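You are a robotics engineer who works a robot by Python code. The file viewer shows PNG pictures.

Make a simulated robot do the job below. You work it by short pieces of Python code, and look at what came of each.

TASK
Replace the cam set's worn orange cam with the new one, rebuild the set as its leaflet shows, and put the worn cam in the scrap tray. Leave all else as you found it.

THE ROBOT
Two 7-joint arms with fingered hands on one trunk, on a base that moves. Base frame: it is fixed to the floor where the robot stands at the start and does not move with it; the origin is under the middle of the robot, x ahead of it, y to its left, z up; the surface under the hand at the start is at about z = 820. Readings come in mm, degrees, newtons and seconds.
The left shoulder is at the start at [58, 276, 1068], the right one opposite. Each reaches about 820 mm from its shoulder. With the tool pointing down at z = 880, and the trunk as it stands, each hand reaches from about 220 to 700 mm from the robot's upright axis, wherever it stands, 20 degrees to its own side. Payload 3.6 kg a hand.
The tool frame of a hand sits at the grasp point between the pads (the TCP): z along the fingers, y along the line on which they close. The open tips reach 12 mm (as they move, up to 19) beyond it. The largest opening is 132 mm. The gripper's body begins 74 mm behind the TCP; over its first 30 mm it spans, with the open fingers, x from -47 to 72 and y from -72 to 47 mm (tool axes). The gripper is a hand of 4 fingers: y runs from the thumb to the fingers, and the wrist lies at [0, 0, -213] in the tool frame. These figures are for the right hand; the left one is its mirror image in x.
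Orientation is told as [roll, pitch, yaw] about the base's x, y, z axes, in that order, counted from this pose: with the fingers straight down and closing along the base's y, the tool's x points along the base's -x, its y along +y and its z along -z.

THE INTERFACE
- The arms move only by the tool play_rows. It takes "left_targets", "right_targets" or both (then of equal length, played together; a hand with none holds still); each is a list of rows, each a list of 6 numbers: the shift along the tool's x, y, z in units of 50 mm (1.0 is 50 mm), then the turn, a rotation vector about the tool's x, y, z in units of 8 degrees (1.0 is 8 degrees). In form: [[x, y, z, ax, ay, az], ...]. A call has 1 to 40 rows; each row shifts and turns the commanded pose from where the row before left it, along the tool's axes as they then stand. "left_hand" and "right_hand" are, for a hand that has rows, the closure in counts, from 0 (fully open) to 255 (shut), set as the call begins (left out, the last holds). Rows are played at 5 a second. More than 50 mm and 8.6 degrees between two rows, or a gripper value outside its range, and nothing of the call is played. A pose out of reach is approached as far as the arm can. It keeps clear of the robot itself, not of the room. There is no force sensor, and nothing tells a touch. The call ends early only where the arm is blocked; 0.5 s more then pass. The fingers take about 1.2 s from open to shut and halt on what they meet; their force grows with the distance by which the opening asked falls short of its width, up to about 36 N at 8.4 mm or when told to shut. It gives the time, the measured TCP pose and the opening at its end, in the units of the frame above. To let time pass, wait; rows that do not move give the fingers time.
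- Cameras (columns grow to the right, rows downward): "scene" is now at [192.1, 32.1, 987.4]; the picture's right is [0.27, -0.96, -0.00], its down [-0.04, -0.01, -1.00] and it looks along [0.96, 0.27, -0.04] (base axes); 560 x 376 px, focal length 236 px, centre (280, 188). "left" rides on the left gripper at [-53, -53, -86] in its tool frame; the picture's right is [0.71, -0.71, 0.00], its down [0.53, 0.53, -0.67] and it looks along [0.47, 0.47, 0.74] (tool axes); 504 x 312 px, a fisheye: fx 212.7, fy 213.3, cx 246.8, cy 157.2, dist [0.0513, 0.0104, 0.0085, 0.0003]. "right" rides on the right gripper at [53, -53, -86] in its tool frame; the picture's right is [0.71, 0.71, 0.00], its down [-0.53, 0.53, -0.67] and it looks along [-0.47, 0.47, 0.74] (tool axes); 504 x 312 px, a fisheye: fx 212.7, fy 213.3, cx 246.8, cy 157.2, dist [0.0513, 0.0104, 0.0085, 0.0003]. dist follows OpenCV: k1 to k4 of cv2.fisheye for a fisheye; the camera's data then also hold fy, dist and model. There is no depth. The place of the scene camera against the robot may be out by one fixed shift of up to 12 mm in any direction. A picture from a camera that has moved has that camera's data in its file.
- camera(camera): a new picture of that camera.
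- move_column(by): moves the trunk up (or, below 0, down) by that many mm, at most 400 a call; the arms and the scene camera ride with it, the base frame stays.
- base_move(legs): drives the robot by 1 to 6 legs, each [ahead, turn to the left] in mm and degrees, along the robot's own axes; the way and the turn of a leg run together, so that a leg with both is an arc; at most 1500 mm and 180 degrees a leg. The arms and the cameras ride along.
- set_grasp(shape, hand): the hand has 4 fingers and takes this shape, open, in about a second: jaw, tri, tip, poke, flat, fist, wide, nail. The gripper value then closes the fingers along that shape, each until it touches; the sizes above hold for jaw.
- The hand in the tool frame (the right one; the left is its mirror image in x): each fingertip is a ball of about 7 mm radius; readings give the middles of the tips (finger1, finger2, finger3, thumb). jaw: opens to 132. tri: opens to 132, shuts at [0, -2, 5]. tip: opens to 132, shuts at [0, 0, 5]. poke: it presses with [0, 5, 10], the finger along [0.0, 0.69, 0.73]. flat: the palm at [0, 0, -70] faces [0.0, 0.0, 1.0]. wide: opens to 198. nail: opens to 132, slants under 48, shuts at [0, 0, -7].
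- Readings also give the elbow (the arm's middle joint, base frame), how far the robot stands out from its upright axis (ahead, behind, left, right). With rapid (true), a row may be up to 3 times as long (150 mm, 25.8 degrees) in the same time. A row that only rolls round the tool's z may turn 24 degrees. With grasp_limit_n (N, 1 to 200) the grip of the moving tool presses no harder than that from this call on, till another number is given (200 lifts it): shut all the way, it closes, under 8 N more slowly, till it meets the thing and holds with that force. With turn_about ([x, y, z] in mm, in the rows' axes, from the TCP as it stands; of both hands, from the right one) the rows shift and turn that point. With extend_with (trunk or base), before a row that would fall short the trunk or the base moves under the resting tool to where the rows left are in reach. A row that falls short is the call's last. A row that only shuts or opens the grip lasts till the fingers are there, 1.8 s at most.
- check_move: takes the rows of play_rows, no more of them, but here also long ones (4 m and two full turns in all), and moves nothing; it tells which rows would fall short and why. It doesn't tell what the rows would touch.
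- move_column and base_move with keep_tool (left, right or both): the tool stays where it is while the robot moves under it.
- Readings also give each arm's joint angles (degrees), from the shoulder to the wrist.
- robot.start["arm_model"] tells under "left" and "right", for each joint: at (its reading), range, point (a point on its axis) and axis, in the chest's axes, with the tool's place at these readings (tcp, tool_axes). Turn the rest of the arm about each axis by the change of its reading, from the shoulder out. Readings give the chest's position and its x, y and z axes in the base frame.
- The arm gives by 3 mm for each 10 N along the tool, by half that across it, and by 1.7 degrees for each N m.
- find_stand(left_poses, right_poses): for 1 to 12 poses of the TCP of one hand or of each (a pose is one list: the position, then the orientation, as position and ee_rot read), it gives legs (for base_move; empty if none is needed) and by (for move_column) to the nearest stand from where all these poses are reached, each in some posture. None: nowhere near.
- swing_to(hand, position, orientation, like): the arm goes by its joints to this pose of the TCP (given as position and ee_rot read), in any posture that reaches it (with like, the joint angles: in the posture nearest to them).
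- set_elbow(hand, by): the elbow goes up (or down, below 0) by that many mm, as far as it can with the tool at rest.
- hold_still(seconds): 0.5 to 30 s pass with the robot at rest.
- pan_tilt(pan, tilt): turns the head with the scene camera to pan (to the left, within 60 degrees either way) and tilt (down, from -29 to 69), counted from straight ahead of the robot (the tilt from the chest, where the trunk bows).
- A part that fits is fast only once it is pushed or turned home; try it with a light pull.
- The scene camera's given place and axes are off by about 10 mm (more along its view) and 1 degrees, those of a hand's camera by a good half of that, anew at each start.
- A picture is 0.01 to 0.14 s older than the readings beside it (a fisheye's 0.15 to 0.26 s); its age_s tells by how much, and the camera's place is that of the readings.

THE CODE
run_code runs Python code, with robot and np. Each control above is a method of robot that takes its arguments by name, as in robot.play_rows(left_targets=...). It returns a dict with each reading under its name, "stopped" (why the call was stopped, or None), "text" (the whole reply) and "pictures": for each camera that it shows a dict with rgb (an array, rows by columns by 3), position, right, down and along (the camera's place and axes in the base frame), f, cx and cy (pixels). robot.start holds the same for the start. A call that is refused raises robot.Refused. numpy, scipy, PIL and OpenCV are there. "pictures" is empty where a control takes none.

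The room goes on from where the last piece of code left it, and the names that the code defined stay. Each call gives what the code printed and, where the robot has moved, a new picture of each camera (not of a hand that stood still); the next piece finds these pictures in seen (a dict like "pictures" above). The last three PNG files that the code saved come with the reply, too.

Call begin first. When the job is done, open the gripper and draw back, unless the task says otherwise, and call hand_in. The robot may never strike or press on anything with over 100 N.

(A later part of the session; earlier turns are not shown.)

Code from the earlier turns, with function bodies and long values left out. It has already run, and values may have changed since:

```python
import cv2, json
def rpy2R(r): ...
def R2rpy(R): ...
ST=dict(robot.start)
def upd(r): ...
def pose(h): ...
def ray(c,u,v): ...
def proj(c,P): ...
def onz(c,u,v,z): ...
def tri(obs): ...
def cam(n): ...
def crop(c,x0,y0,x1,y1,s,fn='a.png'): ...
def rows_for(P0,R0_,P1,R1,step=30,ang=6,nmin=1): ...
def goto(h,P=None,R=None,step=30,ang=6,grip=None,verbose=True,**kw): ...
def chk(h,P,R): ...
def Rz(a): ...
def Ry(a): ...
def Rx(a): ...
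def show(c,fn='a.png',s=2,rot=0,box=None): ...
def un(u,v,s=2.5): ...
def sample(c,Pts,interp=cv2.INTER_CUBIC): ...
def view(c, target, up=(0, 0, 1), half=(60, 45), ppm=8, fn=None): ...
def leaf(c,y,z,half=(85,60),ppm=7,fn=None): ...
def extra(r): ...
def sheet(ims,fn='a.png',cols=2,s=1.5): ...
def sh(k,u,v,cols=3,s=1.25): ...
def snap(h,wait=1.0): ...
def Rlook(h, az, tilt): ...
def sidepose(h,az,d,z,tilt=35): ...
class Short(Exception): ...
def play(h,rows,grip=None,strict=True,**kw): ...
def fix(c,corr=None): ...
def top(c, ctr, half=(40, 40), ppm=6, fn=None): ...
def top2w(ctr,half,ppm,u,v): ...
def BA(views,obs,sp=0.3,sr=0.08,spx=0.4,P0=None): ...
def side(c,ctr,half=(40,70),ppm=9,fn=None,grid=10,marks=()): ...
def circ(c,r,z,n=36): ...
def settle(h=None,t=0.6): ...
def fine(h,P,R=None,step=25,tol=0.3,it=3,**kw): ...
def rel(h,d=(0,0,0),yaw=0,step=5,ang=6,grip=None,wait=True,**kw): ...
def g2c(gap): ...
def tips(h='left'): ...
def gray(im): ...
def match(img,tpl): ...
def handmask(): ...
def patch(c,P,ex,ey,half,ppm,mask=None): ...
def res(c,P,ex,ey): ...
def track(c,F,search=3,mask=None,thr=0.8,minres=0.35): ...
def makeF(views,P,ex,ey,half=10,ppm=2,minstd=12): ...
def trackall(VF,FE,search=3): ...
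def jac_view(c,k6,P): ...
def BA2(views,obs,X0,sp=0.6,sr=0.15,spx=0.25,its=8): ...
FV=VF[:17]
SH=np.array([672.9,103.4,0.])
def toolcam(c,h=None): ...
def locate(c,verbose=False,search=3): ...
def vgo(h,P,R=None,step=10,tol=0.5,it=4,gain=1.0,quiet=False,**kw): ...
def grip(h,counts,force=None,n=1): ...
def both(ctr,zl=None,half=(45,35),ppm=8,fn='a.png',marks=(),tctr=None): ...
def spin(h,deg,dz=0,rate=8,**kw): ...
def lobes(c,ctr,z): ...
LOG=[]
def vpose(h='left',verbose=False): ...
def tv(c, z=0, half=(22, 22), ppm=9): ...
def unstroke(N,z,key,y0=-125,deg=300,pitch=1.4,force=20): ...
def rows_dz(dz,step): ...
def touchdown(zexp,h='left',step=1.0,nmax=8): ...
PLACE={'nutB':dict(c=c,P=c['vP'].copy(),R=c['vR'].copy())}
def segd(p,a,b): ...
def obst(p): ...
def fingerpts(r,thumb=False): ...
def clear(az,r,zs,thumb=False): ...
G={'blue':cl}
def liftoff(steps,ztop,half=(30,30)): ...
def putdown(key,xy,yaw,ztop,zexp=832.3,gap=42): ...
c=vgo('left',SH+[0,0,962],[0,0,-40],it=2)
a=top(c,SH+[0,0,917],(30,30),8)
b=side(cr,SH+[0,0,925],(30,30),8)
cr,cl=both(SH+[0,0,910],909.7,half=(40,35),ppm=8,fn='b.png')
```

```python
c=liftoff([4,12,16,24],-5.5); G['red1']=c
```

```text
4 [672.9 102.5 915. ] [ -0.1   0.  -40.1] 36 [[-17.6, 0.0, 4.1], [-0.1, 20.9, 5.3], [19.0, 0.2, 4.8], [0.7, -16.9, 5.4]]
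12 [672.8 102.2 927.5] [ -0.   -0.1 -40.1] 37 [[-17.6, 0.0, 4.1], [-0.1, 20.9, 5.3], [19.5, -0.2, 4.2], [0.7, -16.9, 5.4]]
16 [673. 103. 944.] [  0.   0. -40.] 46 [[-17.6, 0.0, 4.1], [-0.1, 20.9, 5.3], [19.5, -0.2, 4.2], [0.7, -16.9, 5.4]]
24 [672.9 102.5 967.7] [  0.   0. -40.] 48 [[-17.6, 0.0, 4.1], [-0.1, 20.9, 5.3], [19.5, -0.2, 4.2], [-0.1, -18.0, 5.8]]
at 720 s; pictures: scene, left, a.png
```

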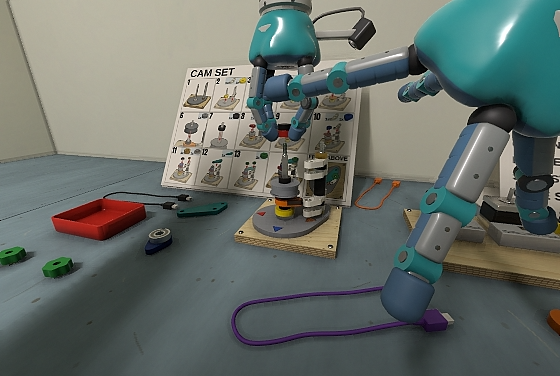

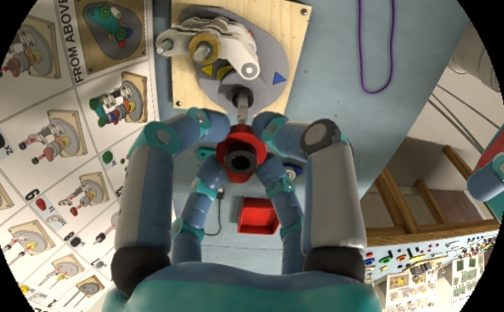

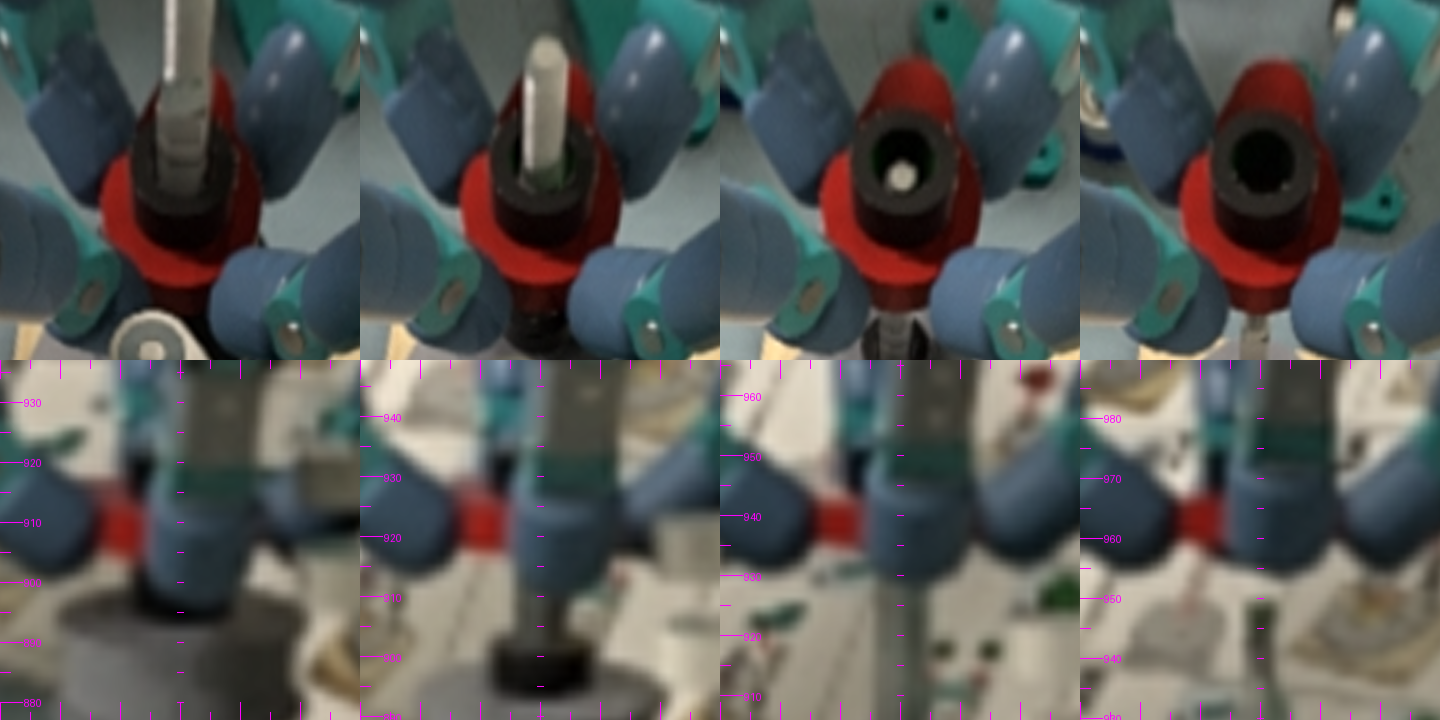

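```python
putdown('red',(515,245),-40,-7.5,zexp=833)
```

```text
touchdown [834.2, 833.4, 833.2] [513.8 243.6 833.2] 2
gap 28.9 [[-20.0, 0.1, 4.3], [0.0, 22.4, 4.9], [21.1, 0.3, 5.1], [-0.2, -20.3, 5.2]]
gap 42.2 [[-27.3, 0.5, 4.8], [-0.3, 28.3, 5.3], [28.8, -0.5, 4.9], [-0.1, -28.1, 4.4]]
at 747 s; pictures: scene, left, a.png
```

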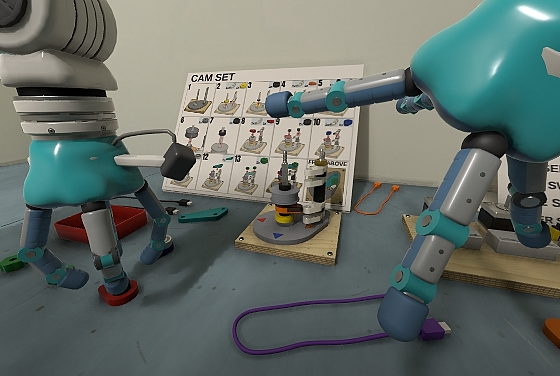

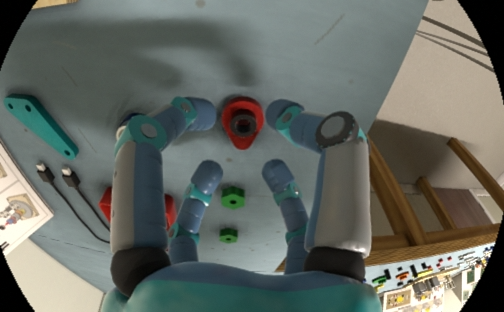

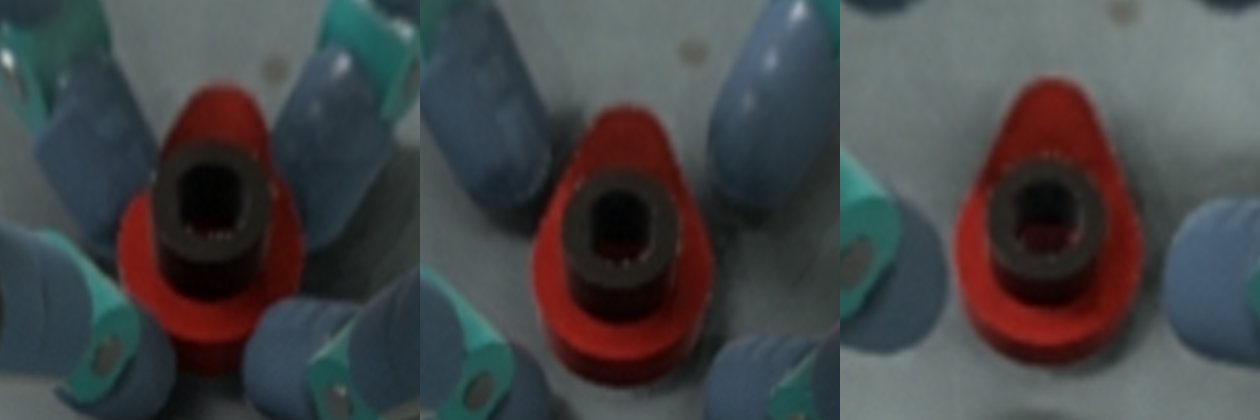

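```python
goto('left',[530,240,985],[0,0,-38],step=25,verbose=False)
goto('left',SH+[0,0,985],[0,0,-35],step=25,grip=g2c(48)); settle()
c=vgo('left',SH+[0,0,955],[0,0,-35],it=2)
vgo('left',SH+[0,0,920],[0,0,-35],step=5,it=2)
vgo('left',SH+[0,0,893],[0,0,-35],step=4,it=3)
pre=LOG[-1]; print(ST['left_fingertips'])
grip('left',255,15)
cr,cl=both(SH+[0,0,895],894.5,half=(40,35),ppm=8); G['pul']=cl
```

```text
left at [672.1 103.3 985.4] [  0.4  -0.1 -35.2] err [-0.8 -0.1  0.4] 0.5 gap 47.8
left vgo [673.4 102.8 955.5] [ -0.4  -0.2 -35.1] err [ 0.5 -0.6  0.5] n 42 gap 47.8 it 2
left vgo [672.9 103.8 919.5] [  0.2  -0.1 -35.1] err [-0.   0.4 -0.5] n 33 gap 47.8 it 1
left vgo [673.  103.3 893.3] [  0.1   0.  -35.2] err [ 0.1 -0.1  0.3] n 28 gap 47.8 it 2
[[-31.0, -0.1, 5.4], [0.3, 30.7, 5.3], [30.5, -0.7, 5.4], [0.4, -31.5, 5.3]]
gap 33.8 [[-23.8, 0.2, 5.0], [-0.4, 25.4, 5.1], [22.4, 0.9, 5.4], [-0.4, -22.7, 4.5]]
left seen [673.  103.  893.2] [  0.1   0.  -35.2] 30 right n 14
at 767 s; pictures: scene, left, a.png
```

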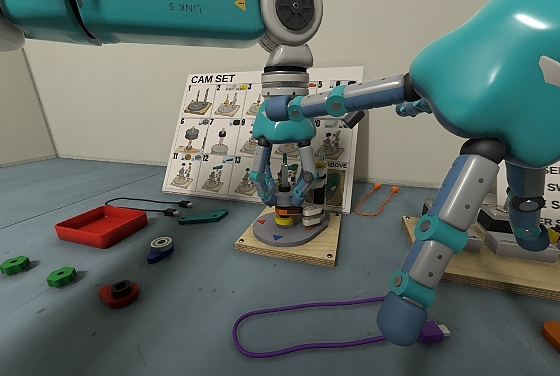

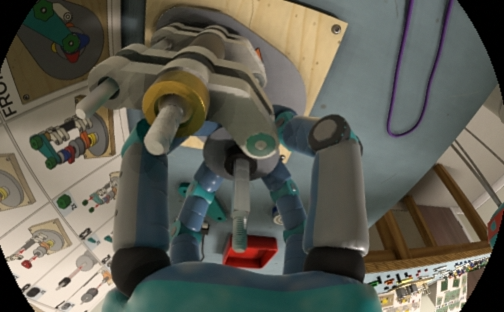

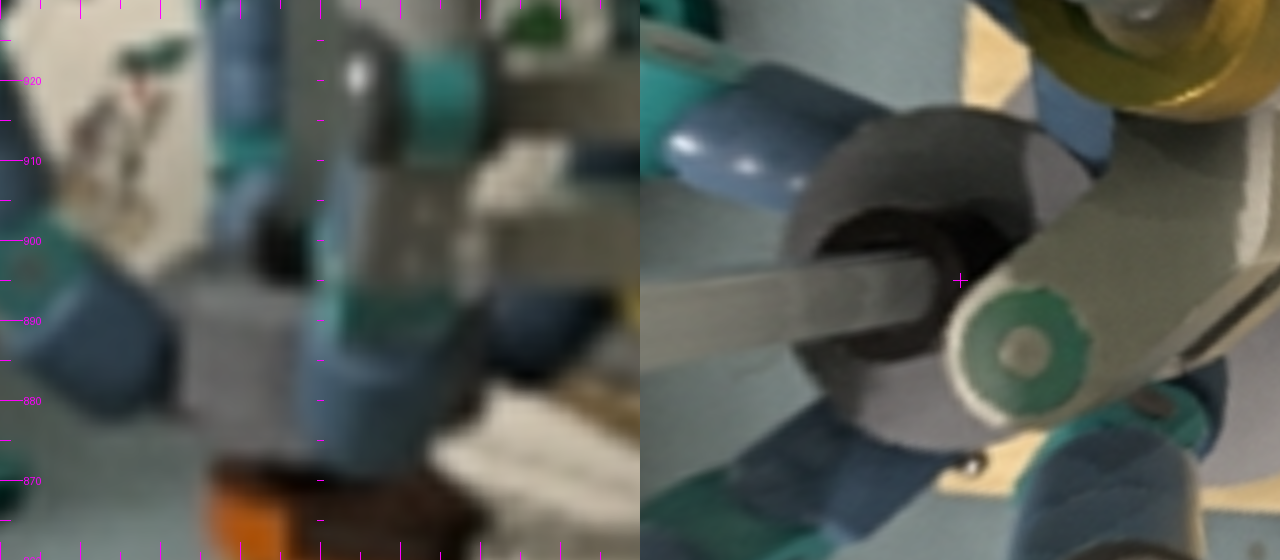

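```python
c=liftoff([4,20,26,30],-8.5); G['pul1']=c
```

```text
4 [672.7 102.6 897.6] [  0.1   0.  -35.2] 32 [[-23.8, 0.2, 5.0], [-0.4, 25.4, 5.1], [22.4, 0.9, 5.4], [-0.4, -22.7, 4.5]]
20 [672.7 103.1 916.9] [  0.1  -0.  -35.2] 36 [[-23.9, 0.0, 5.1], [-0.2, 24.1, 4.3], [22.6, 0.7, 4.6], [-0.4, -22.7, 4.5]]
26 [673.  102.7 942.9] [  0.1   0.1 -35.1] 42 [[-23.9, 0.0, 5.1], [-0.2, 24.1, 4.3], [23.7, 0.3, 5.2], [-0.4, -22.7, 4.5]]
30 [672.7 102.8 973.1] [  0.1   0.  -35.2] 48 [[-23.9, 0.0, 5.1], [-0.2, 24.1, 4.3], [24.4, 0.2, 4.4], [-0.4, -22.7, 4.5]]
at 787 s; pictures: scene, left, a.png
```

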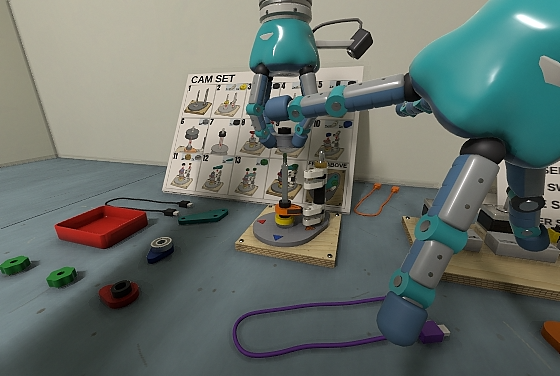

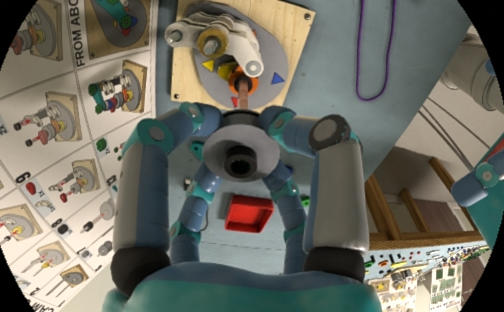

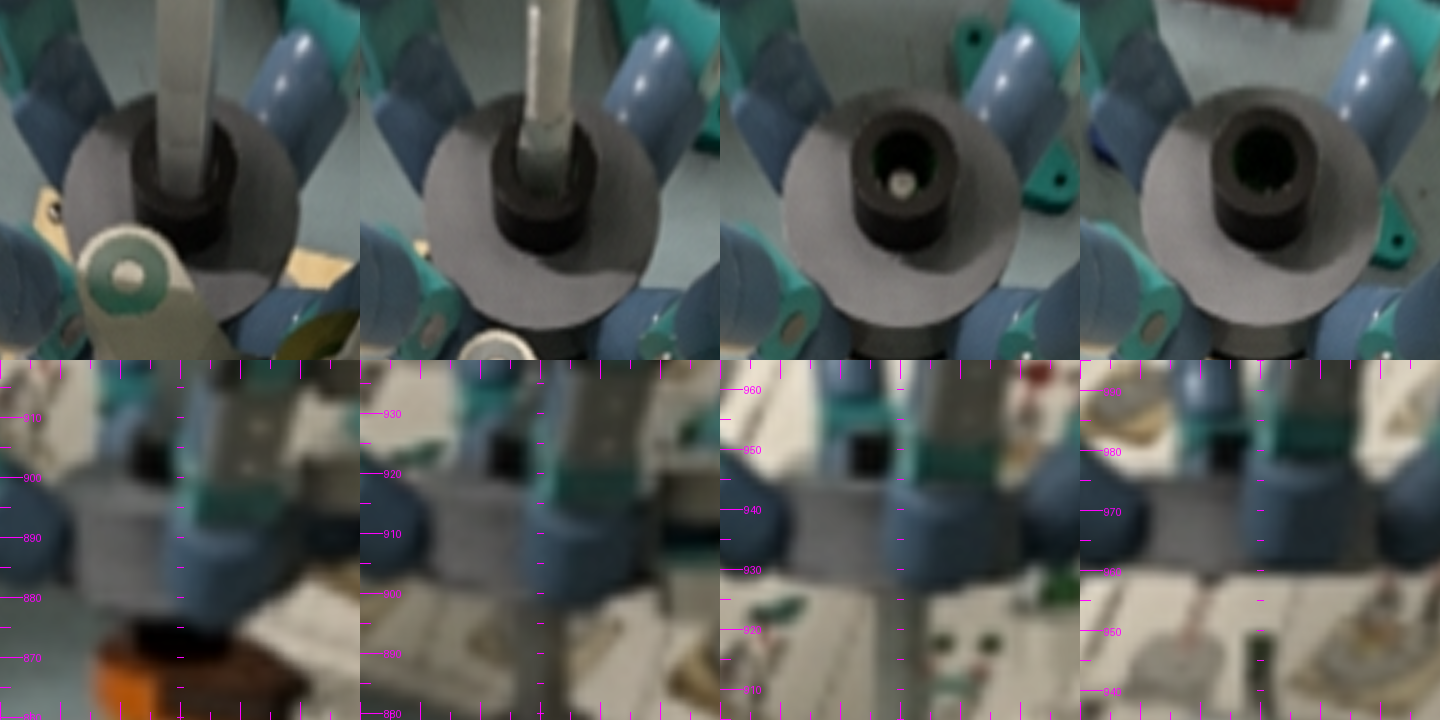

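```python
putdown('pul',(545,172),-35,-9,zexp=834.0,gap=50)
```

```text
touchdown [836.7, 834.2, 833.8] [545.  170.8 833.8] 10
gap 38.3 [[-24.7, 0.3, 5.2], [0.4, 25.9, 3.8], [26.2, 0.3, 4.4], [0.3, -24.2, 4.5]]
gap 50.1 [[-32.1, 0.2, 5.3], [-0.1, 32.8, 6.6], [31.8, 0.2, 5.0], [0.6, -32.5, 5.6]]
at 808 s; pictures: scene, left, a.png
```

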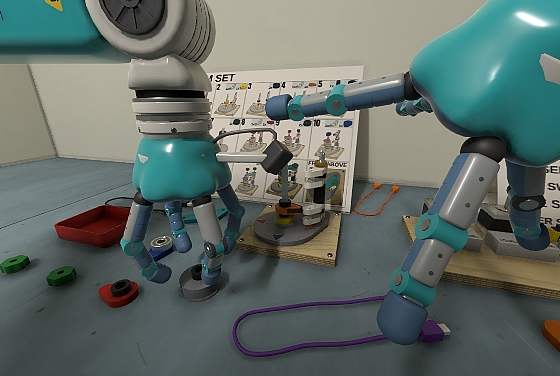

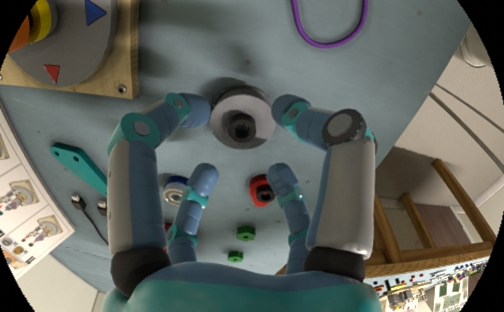

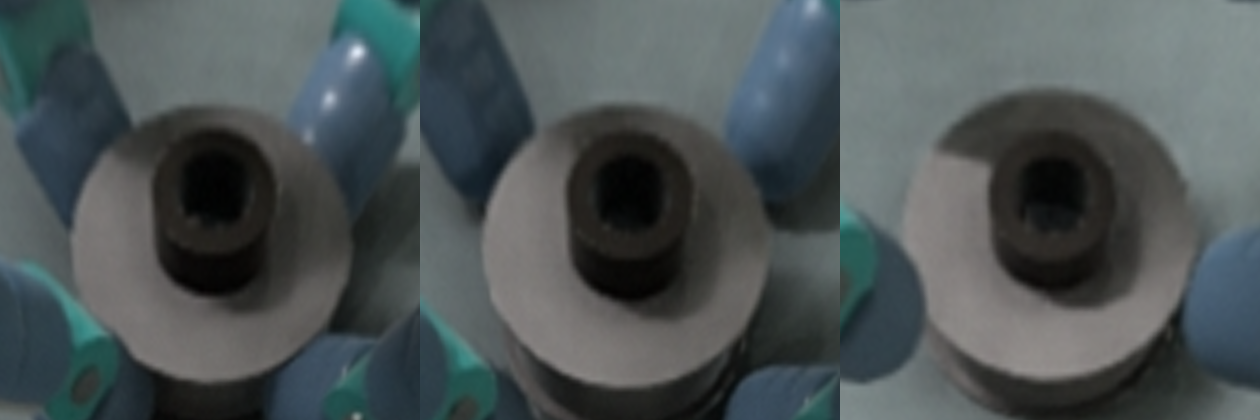

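```python
goto('left',[560,170,990],[0,0,-60],step=25,verbose=False,grip=0)
WV=[]
for P,R in [([675,100,985],rpy2R([0,0,-125])),([742,98,985],rpy2R([0,0,-128]))]:
    goto('left',P,R,step=25,verbose=False); settle(); WV.append(vpose('left',True))
goto('left',[620,170,1000],Rlook('left',0,10),step=25,verbose=False)
goto('left',[620,135,925],Rlook('left',-22,40),step=20,verbose=False); settle(); WV.append(vpose('left',True)); print(ST['left_joint angles'])
cr=vpose('right'); WV.append(cr)
sheet([side(k,SH+[0,0,903],(32,55),10) for k in WV[2:]],s=1)
sheet([top(WV[0],SH+[0,-5,871.5],(30,30),10),top(WV[1],SH+[0,-5,871.5],(30,30),10),top(WV[1],SH+[0,0,933],(12,12),25)],cols=3,s=1,fn='b.png')
```

```text
left seen TCP [673.24, 100.94, 985.03] [0.01, 0.22, -124.98] read [675.  101.3 985.1] n 44 res 0.14
  >> left hand out of reach, approached as far as the arm can: row 3 (row 3: joint 7 at its end (1 is at the shoulder); short by 6.0 mm and 0.0 degrees)
STOPPED None [734.   97.3 985.9] [96.2, 25.3, -66.8, 51.0, -90.0, 98.8, -172.4]
Traceback (most recent call last):
  File "code67", line 5, in <module>
    goto('left',P,R,step=25,verbose=False); settle(); WV.append(vpose('left',True))
    ~~~~^^^^^^^^^^^^^^^^^^^^^^^^^^^^^^^^^^
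  File "code3", line 21, in goto
    r=play(h,rows_for(P0,Ra,P,R,step,ang),grip,**kw)
  File "code20", line 11, in play
    if strict: raise Short()
               ^^^^^^^^^^^^^
Short
at 815 s; pictures: scene, left
```

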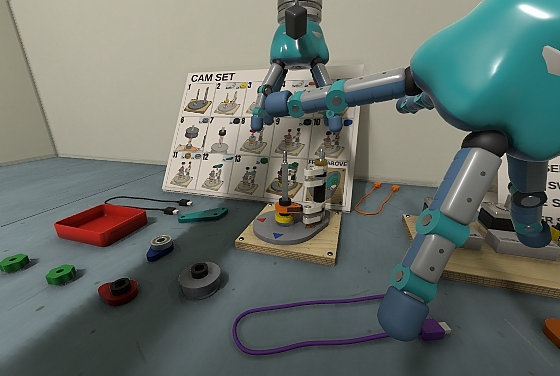

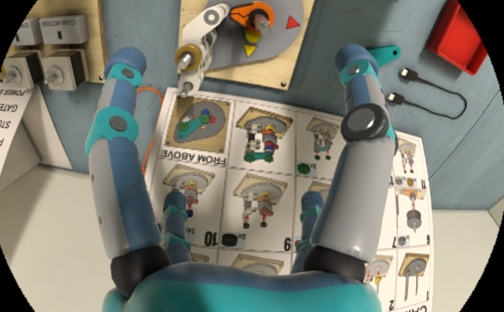

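```python
settle(); WV.append(vpose('left',True)); cr=vpose('right')
sq=[SH+Rz(-3.6)@np.array([a,b,0])*4+[0,0,z] for a in(-1,1) for b in(-1,1) for z in(933,900)]
side(cr,SH+[0,0,903],(32,55),10,fn='a.png',marks=[circ(SH,14,871.5,24),circ(SH,8,878.5,16),circ(SH,3,950,8),sq])
sheet([top(WV[0],SH+[0,-5,871.5],(30,30),10),top(WV[1],SH+[0,-5,871.5],(30,30),10),top(WV[1],SH+[0,0,933],(12,12),25)],cols=3,s=1,fn='b.png')
def newcam(c,z=828.7):
    im=c['rgb'].astype(float); m=((im[...,0]>120)&(im[...,0]>1.6*im[...,1])&(im[...,1]>2*im[...,2])).astype(np.uint8)
    n,l,st,ce=cv2.connectedComponentsWithStats(m); return [(onz(c,*ce[i],z),st[i,4]) for i in range(1,n) if st[i,4]>40]
print(newcam(FV[2]),newcam(FV[0]))
```

```text
left seen TCP [733.4, 97.67, 985.36] [-0.14, 0.12, -127.77] read [733.9  97.  985.6] n 57 res 0.18
[(array([ 555.6, -163.3,  828.7]), np.int32(235))] [(array([ 555.4, -161.2,  828.7]), np.int32(108)), (array([  963. , -1024.2,   828.7]), np.int32(44))]
at 816 s; pictures: scene, a.png, b.png
```

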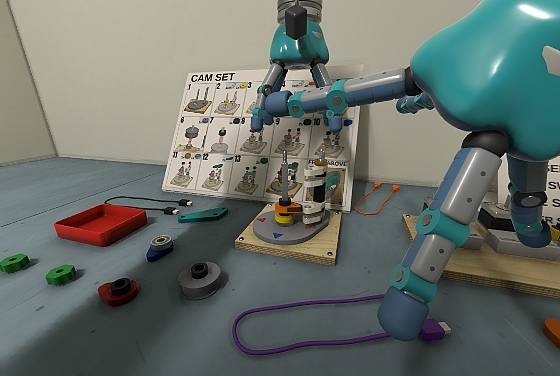

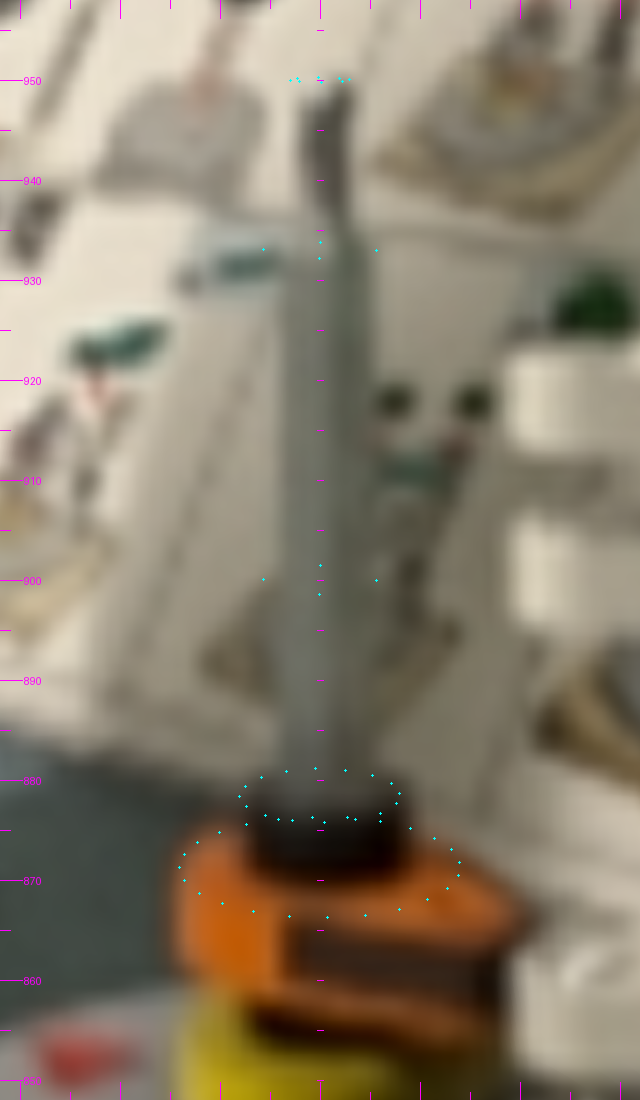

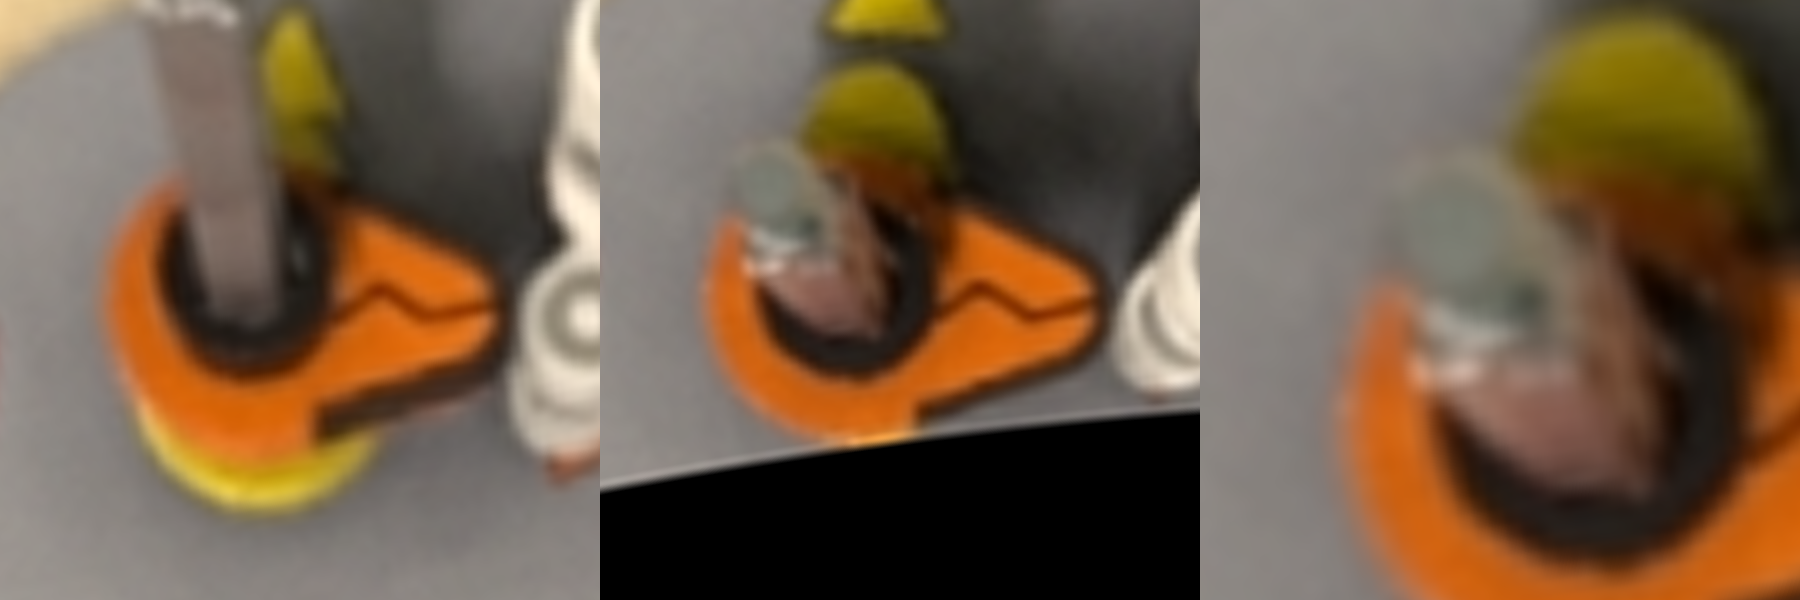

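```python
goto('left',SH+[0,0,985],[0,0,-129],step=20,grip=g2c(39)); settle(); print(ST['left_joint angles'])
r=chk('left',SH+[0,0,875],[0,0,-129])
```

```text
left at [671.9 104.1 983.1] [   0.1   -0.4 -128.7] err [-1.   0.7 -1.9] 0.5 gap 74.7
[92.0, 35.3, -64.7, 76.6, -87.3, 99.2, -158.4]
every row is in reach
left fingertips at the last pose, as now bent (base frame): [[658.0, 83.0, 872.0], [694.0, 87.0, 872.0], [691.0, 124.0, 872.0], [654.0, 120.0, 872.0]]
at 818 s; pictures: scene, left
```

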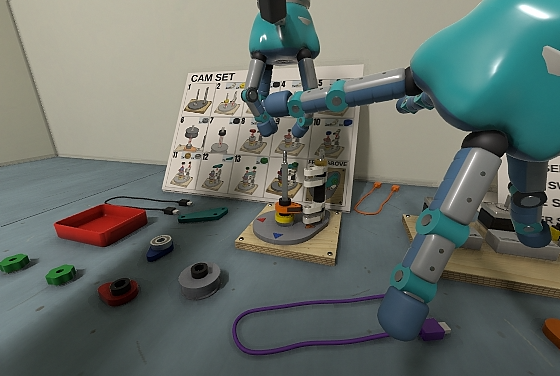

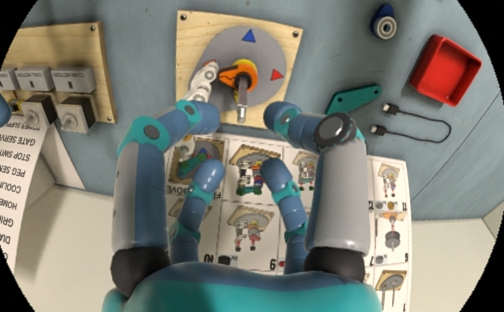

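```python
c=vgo('left',SH+[0,0,950],[0,0,-129],it=2)
vgo('left',SH+[0,0,910],[0,0,-129],step=5,it=2)
c=vgo('left',SH+[0,0,882],[0,0,-129],step=4,it=3)
cr=vpose('right'); print(ST['left_fingertips'])
sheet([side(cr,SH+[0,0,910],(50,58),7),top(c,SH+[0,0,871.5],(50,58),7)],s=1)
```

```text
left vgo [672.9 103.3 950.3] [  -0.     0.2 -128.8] err [ 0.  -0.1  0.3] n 37 gap 39.2 it 2
left vgo [672.9 102.7 909.8] [   0.2    0.1 -129.1] err [ 0.  -0.7 -0.2] n 32 gap 39.2 it 2
left vgo [673.  104.1 881.8] [  -0.4    0.2 -129.1] err [ 0.1  0.7 -0.2] n 28 gap 39.2 it 3
[[-26.4, 0.1, 4.8], [-0.1, 26.4, 4.4], [25.6, -1.0, 4.7], [-0.1, -26.1, 4.8]]
at 831 s; pictures: scene, left, a.png
```

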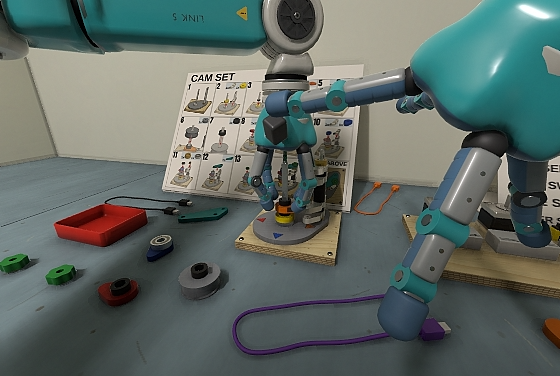

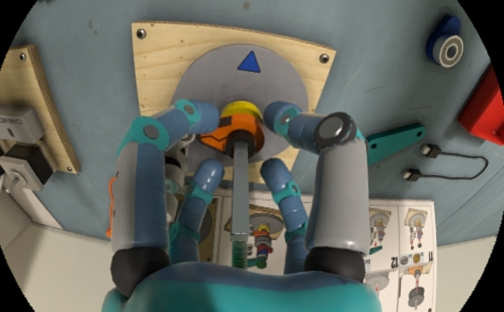

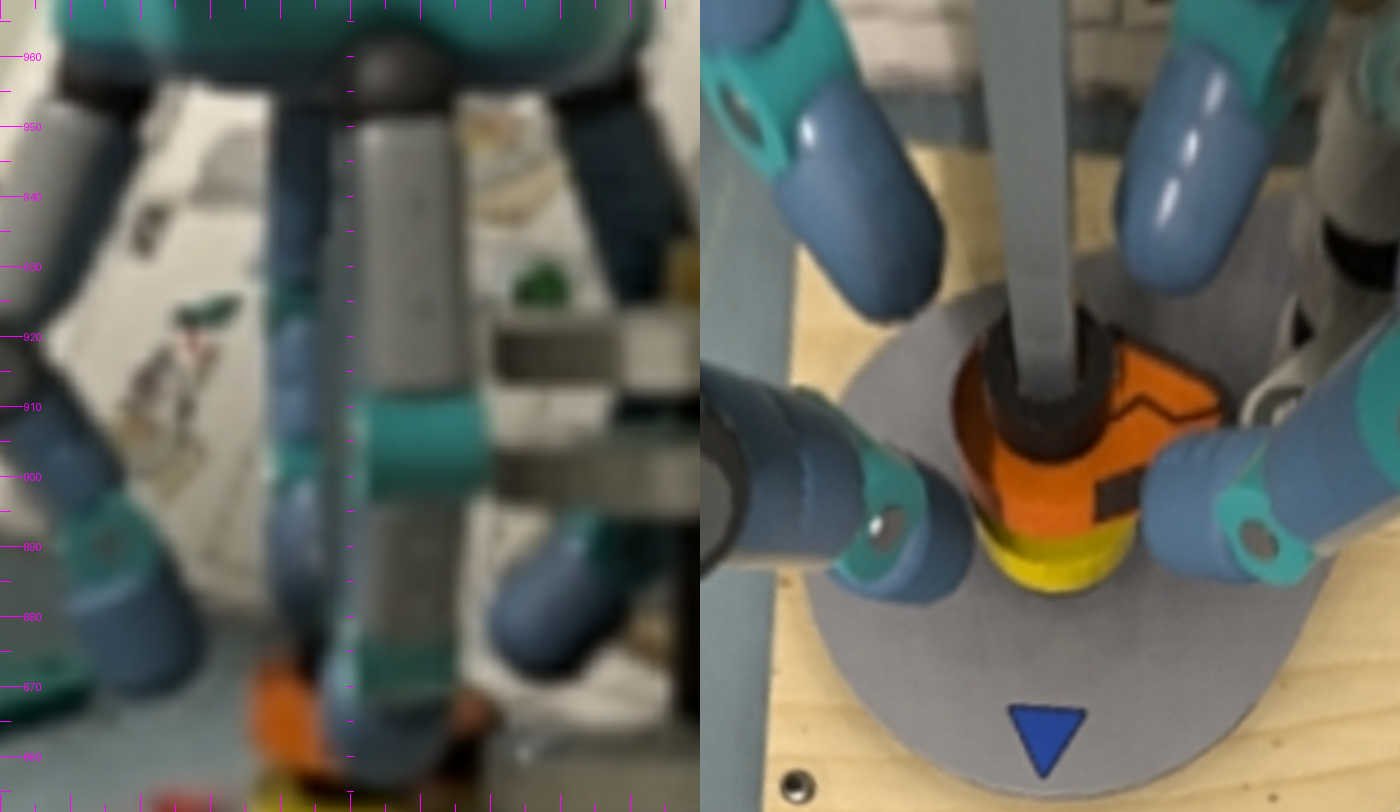

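```python
play('left',rows_dz(-4,1)); settle(); c=vpose(); print(c['vP'])
for i in range(4):
    z0=c['vP'][2]
    if z0<875.6: break
    play('left',rows_dz(-1,1)); settle(); c=vpose(); print(c['vP'])
cr=vpose('right'); a=side(cr,SH+[0,0,872],(40,25),8); print(ST['left_fingertips'])
pre=c
grip('left',255,15)
c=vpose(); cr=vpose('right'); print(c['vP']); G['worn']=c
sheet([a,side(cr,SH+[0,0,872],(40,25),8),tv(pre,4,(40,25),8),tv(c,4,(40,25),8)],s=1)
```

```text
[672.8 103.3 878.5]
[672.8 103.  877.9]
[673.4 104.  876.5]
[673.2 103.7 875.9]
[673.5 104.  874.9]
[[-26.4, 0.1, 4.8], [-0.1, 26.4, 4.4], [25.6, -1.0, 4.7], [-0.1, -26.1, 4.8]]
gap 26.9 [[-21.8, -0.3, 3.1], [-0.3, 18.3, 4.2], [16.6, 0.2, 4.3], [0.1, -17.1, 3.8]]
[673.3 104.4 874.8]
at 842 s; pictures: scene, left, a.png
```

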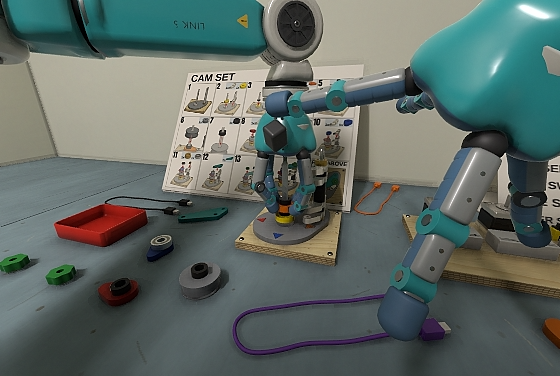

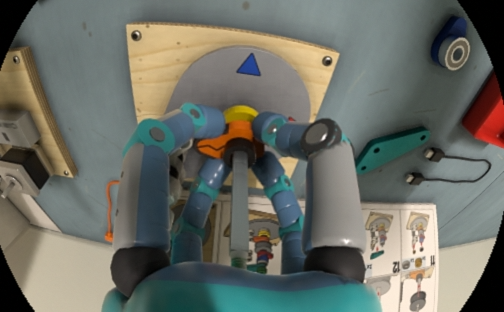

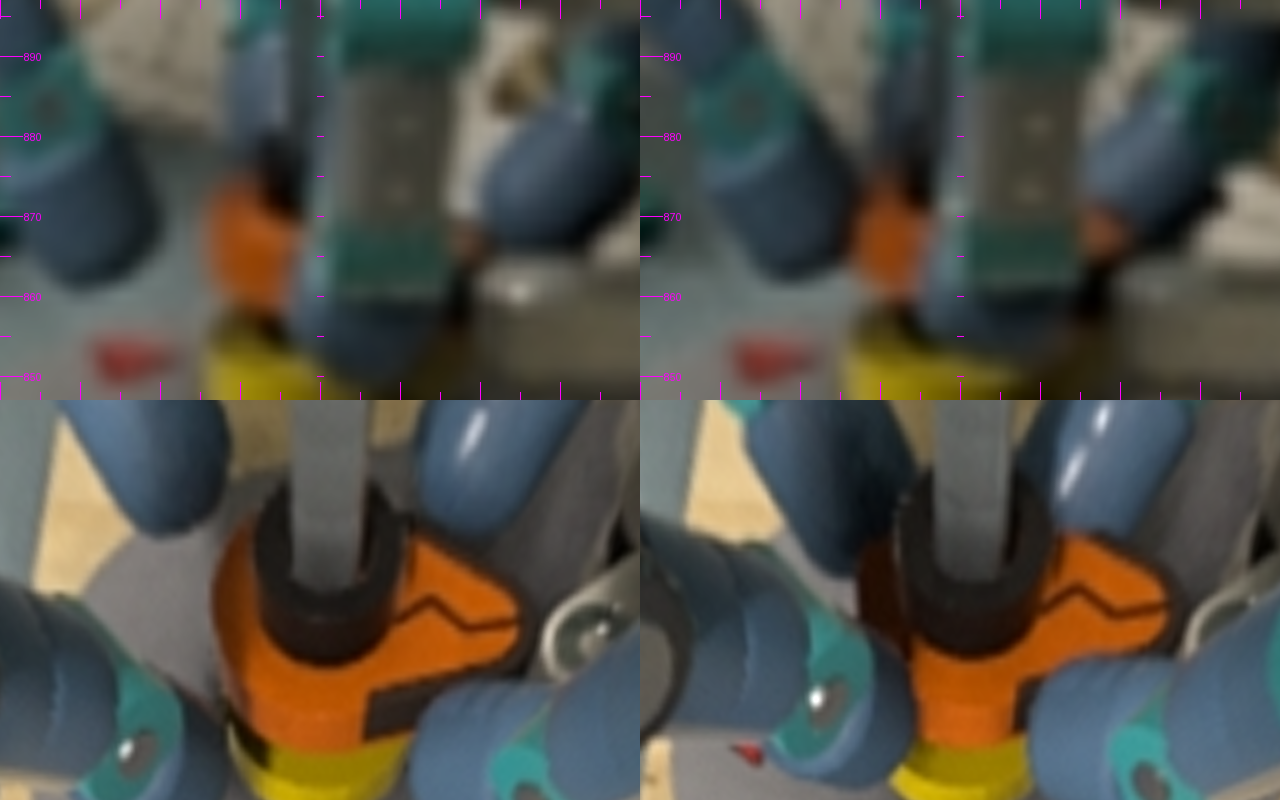

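```python
play('left',rows_dz(10,1)); settle(); a=vpose(); upd(robot.hold_still(seconds=8)); b=vpose(); print(a['vP'],b['vP'],ST['left_fingertips'])
A_=tv(a,3,(30,20),6).astype(np.float32); B_=tv(b,3,(30,20),6).astype(np.float32); d=match(B_[70:150,130:320],A_[85:135,145:305]); print('creep',np.array(d)/[6,6,1])
if abs(d[1])<2:
    c=liftoff([16,12,16,44],-4); G['worn1']=c
```

```text
[672.9 104.6 884.2] [672.9 104.5 884.1] [[-21.6, 0.1, 5.3], [-0.3, 18.3, 4.2], [16.6, 0.2, 4.3], [0.1, -17.1, 3.8]]
creep [-0.  -0.2  1. ]
16 [673.2 104.3 899.6] [  -0.5    0.3 -129.1] 28 [[-20.8, 0.1, 5.8], [-0.3, 18.3, 4.2], [16.5, 0.1, 5.2], [0.1, -17.5, 5.3]]
12 [673.2 104.3 911.8] [  -0.4    0.3 -129.1] 32 [[-20.8, 0.1, 5.8], [-0.3, 18.3, 4.2], [16.5, 0.1, 5.2], [0.1, -17.5, 5.3]]
16 [673.3 104.5 928.2] [  -0.5    0.2 -129.1] 34 [[-20.8, 0.1, 5.8], [-0.3, 18.3, 4.2], [16.5, -0.8, 4.2], [0.0, -16.4, 5.2]]
44 [673.7 103.7 972.7] [  -0.4    0.2 -129.1] 40 [[-20.8, 0.1, 5.8], [-0.3, 18.3, 4.2], [16.5, -0.8, 4.2], [-0.3, -17.3, 3.9]]
at 876 s; pictures: scene, left, a.png
```

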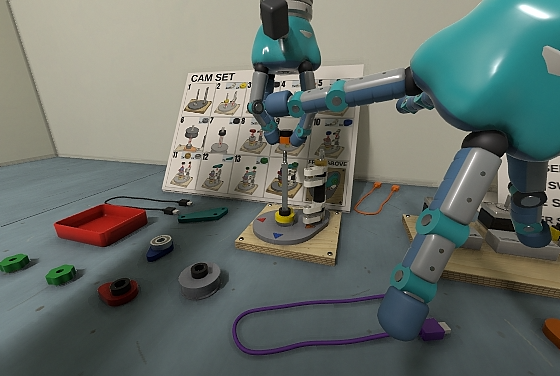

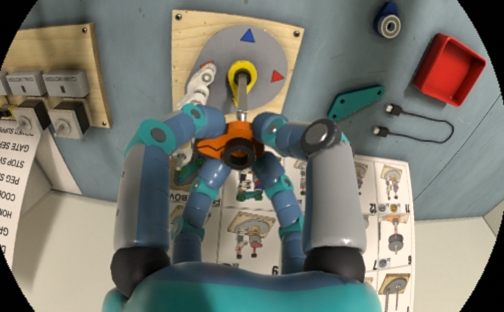

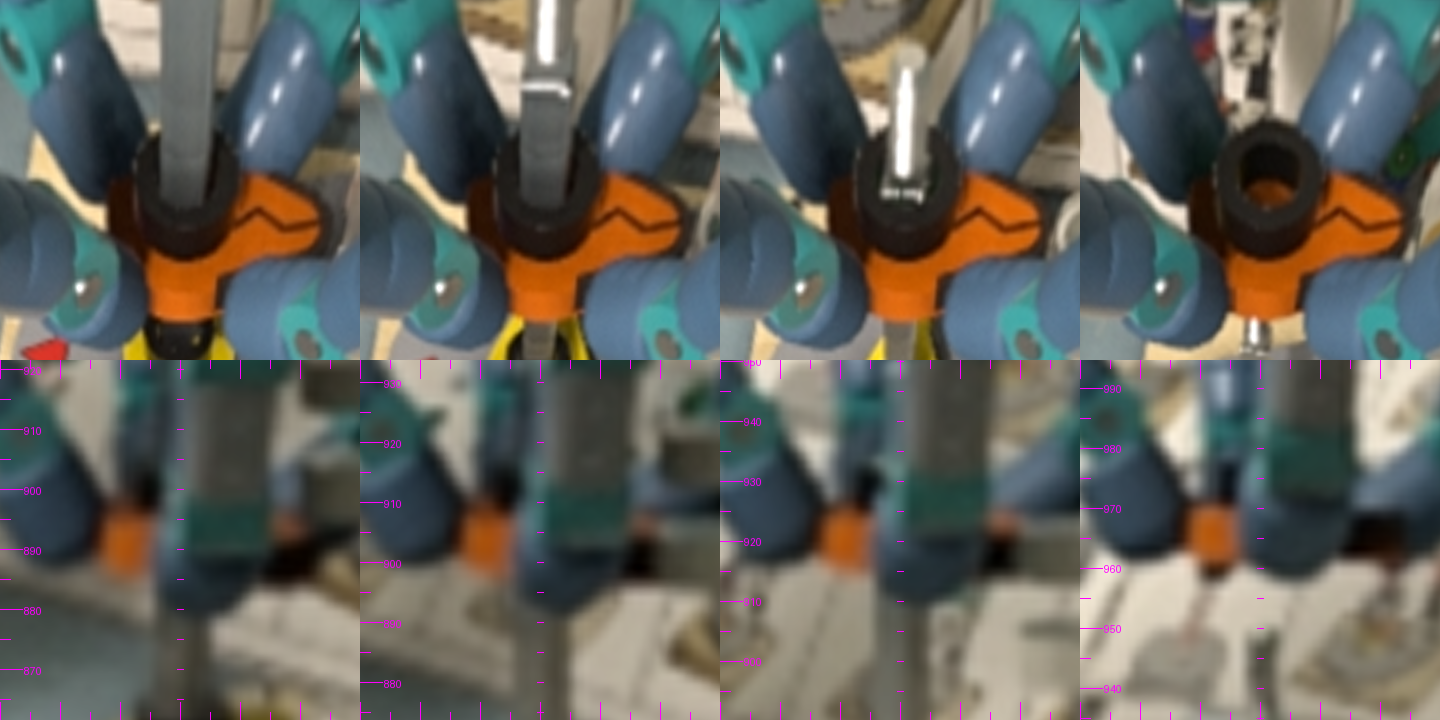

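```python
a=G['worn1']; upd(robot.hold_still(seconds=1)); b=vpose()
A_=tv(a,-4,(30,25),6).astype(np.float32); B_=tv(b,-4,(30,25),6).astype(np.float32); print('creep',np.array(match(B_[70:250,120:340],A_[90:230,140:320]))/[6,6,1])
r=chk('left',[470,165,835],[0,0,-100])
sheet([tv(G['worn'],3,(30,25),9),tv(b,3,(30,25),9)],s=1)
```

```text
creep [ 0. -0.  1.]
every row is in reach
left fingertips at the last pose, as now bent (base frame): [[467.0, 145.0, 829.0], [489.0, 162.0, 830.0], [473.0, 182.0, 830.0], [454.0, 168.0, 830.0]]
at 877 s; pictures: scene, a.png
```

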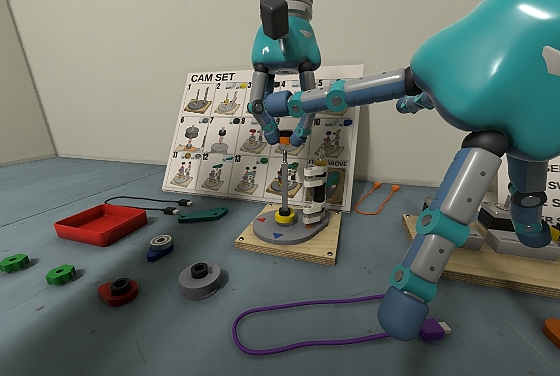

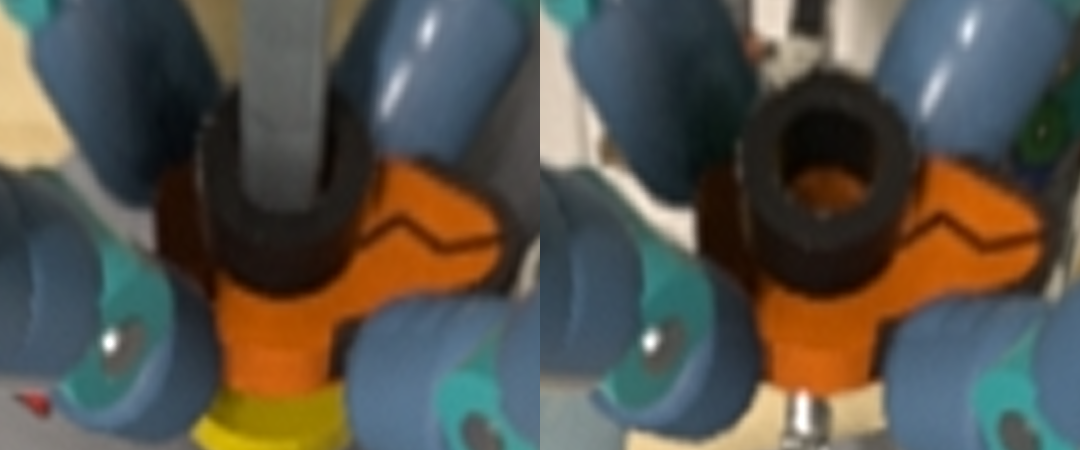

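```python
OBSP=pose('right')
goto('right',[535,-70,975],step=20)
goto('right',[540,-170,960],[0,0,0],step=20)
upd(robot.set_grasp(shape='jaw',hand='right'))
putdown('worn',(470,165),-100,-4,zexp=833)
```

```text
right at [534.  -68.5 973.4] [ 28.9 -25.6  -9.8] err [-1.   1.5 -1.6] 0.0 gap 196.2
right at [ 539.9 -170.8  961.5] [ 0.  -0.1  0. ] err [-0.1 -0.8  1.5] 0.1 gap 196.2
touchdown [835.3, 833.0, 832.6] [471.8 163.5 832.6] 3
gap 30.3 [[-22.9, 0.5, 4.3], [-0.3, 21.7, 4.8], [20.0, 1.0, 4.3], [-0.5, -20.0, 4.5]]
gap 43.2 [[-27.9, 0.4, 4.8], [0.0, 28.3, 4.7], [27.8, -0.1, 5.4], [-0.4, -27.7, 5.3]]
at 906 s; pictures: scene, right, left, a.png
```

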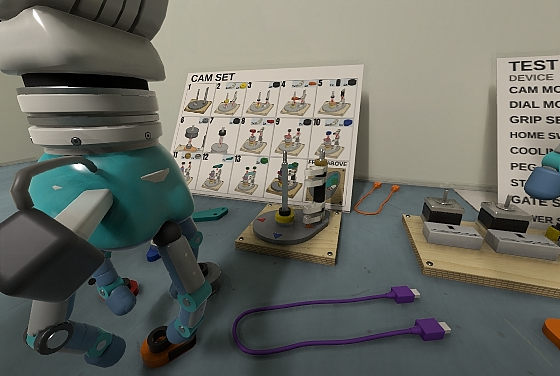

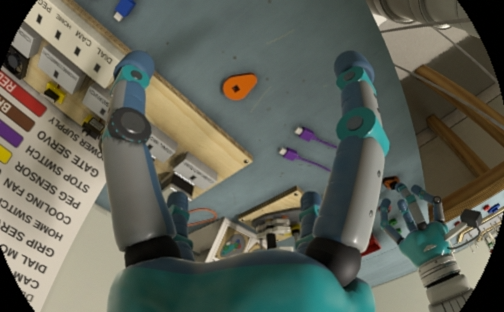

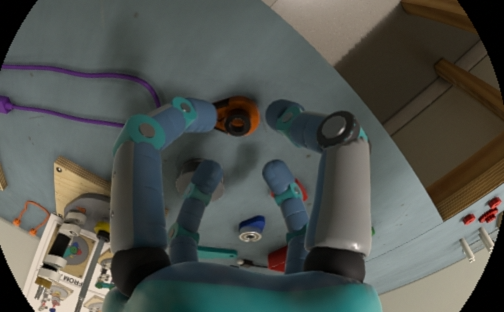

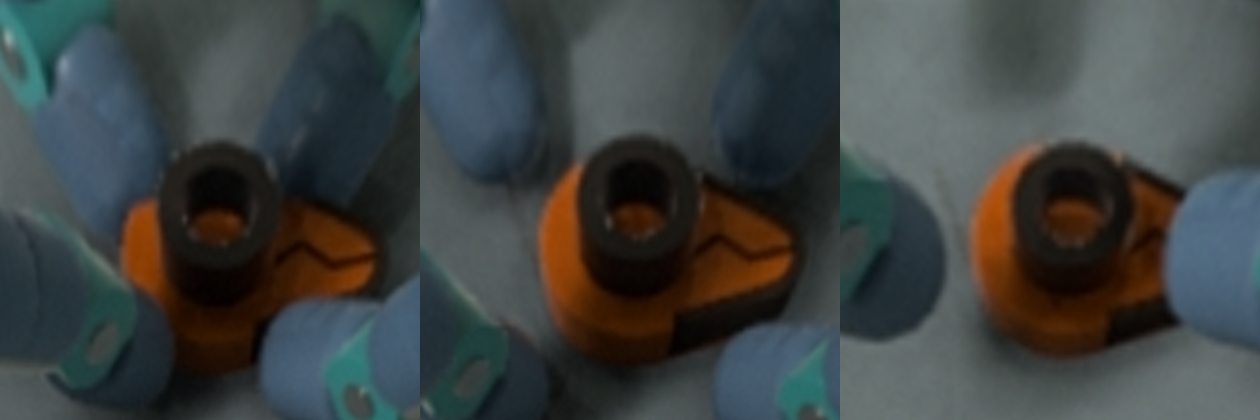

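```python
goto('left',[520,280,980],[0,0,-90],step=25,verbose=False)
def camoutline(x,y,th,R=14.0,r=6.0,L=20.0,n=40):
    a=np.arccos((R-r)/L); t1=np.linspace(-a,a,n//2); t2=np.linspace(a,2*np.pi-a,n)
    p=np.vstack([np.c_[L+r*np.cos(t1),r*np.sin(t1)],np.c_[R*np.cos(t2),R*np.sin(t2)]])
    return p@Rz(th)[:2,:2].T+[x,y]
def square(x,y,th,s=7.6):
    q=np.array([[1,1],[1,-1],[-1,-1],[-1,1],[1,1.]])*s/2; p=np.vstack([np.linspace(q[i],q[i+1],5) for i in range(4)])
    return p@Rz(th)[:2,:2].T+[x,y]
def overlay(im,ctr,half,ppm,pts,col=(0,255,255)):
    im=im.copy()
    for p in pts:
        u=(ctr[1]-p[1]+half[0])*ppm-.5; v=(ctr[0]-p[0]+half[1])*ppm-.5; cv2.circle(im,(int(round(u)),int(round(v))),1,col,-1)
    return im
goto('right',[556,-163,880],[0,0,0],step=15); settle()
c=vpose('right',True); ctr=[556,-163,828.7]
top(c,ctr,(35,35),12,fn='a.png'); NC=c
```

```text
right at [ 556.6 -163.7  879.9] [ 0.  -0.1  0. ] err [ 0.6 -0.7 -0.1] 0.1 gap 132.0
right seen TCP [557.07, -161.81, 881.68] [0.02, -0.18, 0.03] read [ 556.6 -163.8  879.9] n 0 res 0.00
at 910 s; pictures: scene, right, left, a.png
```

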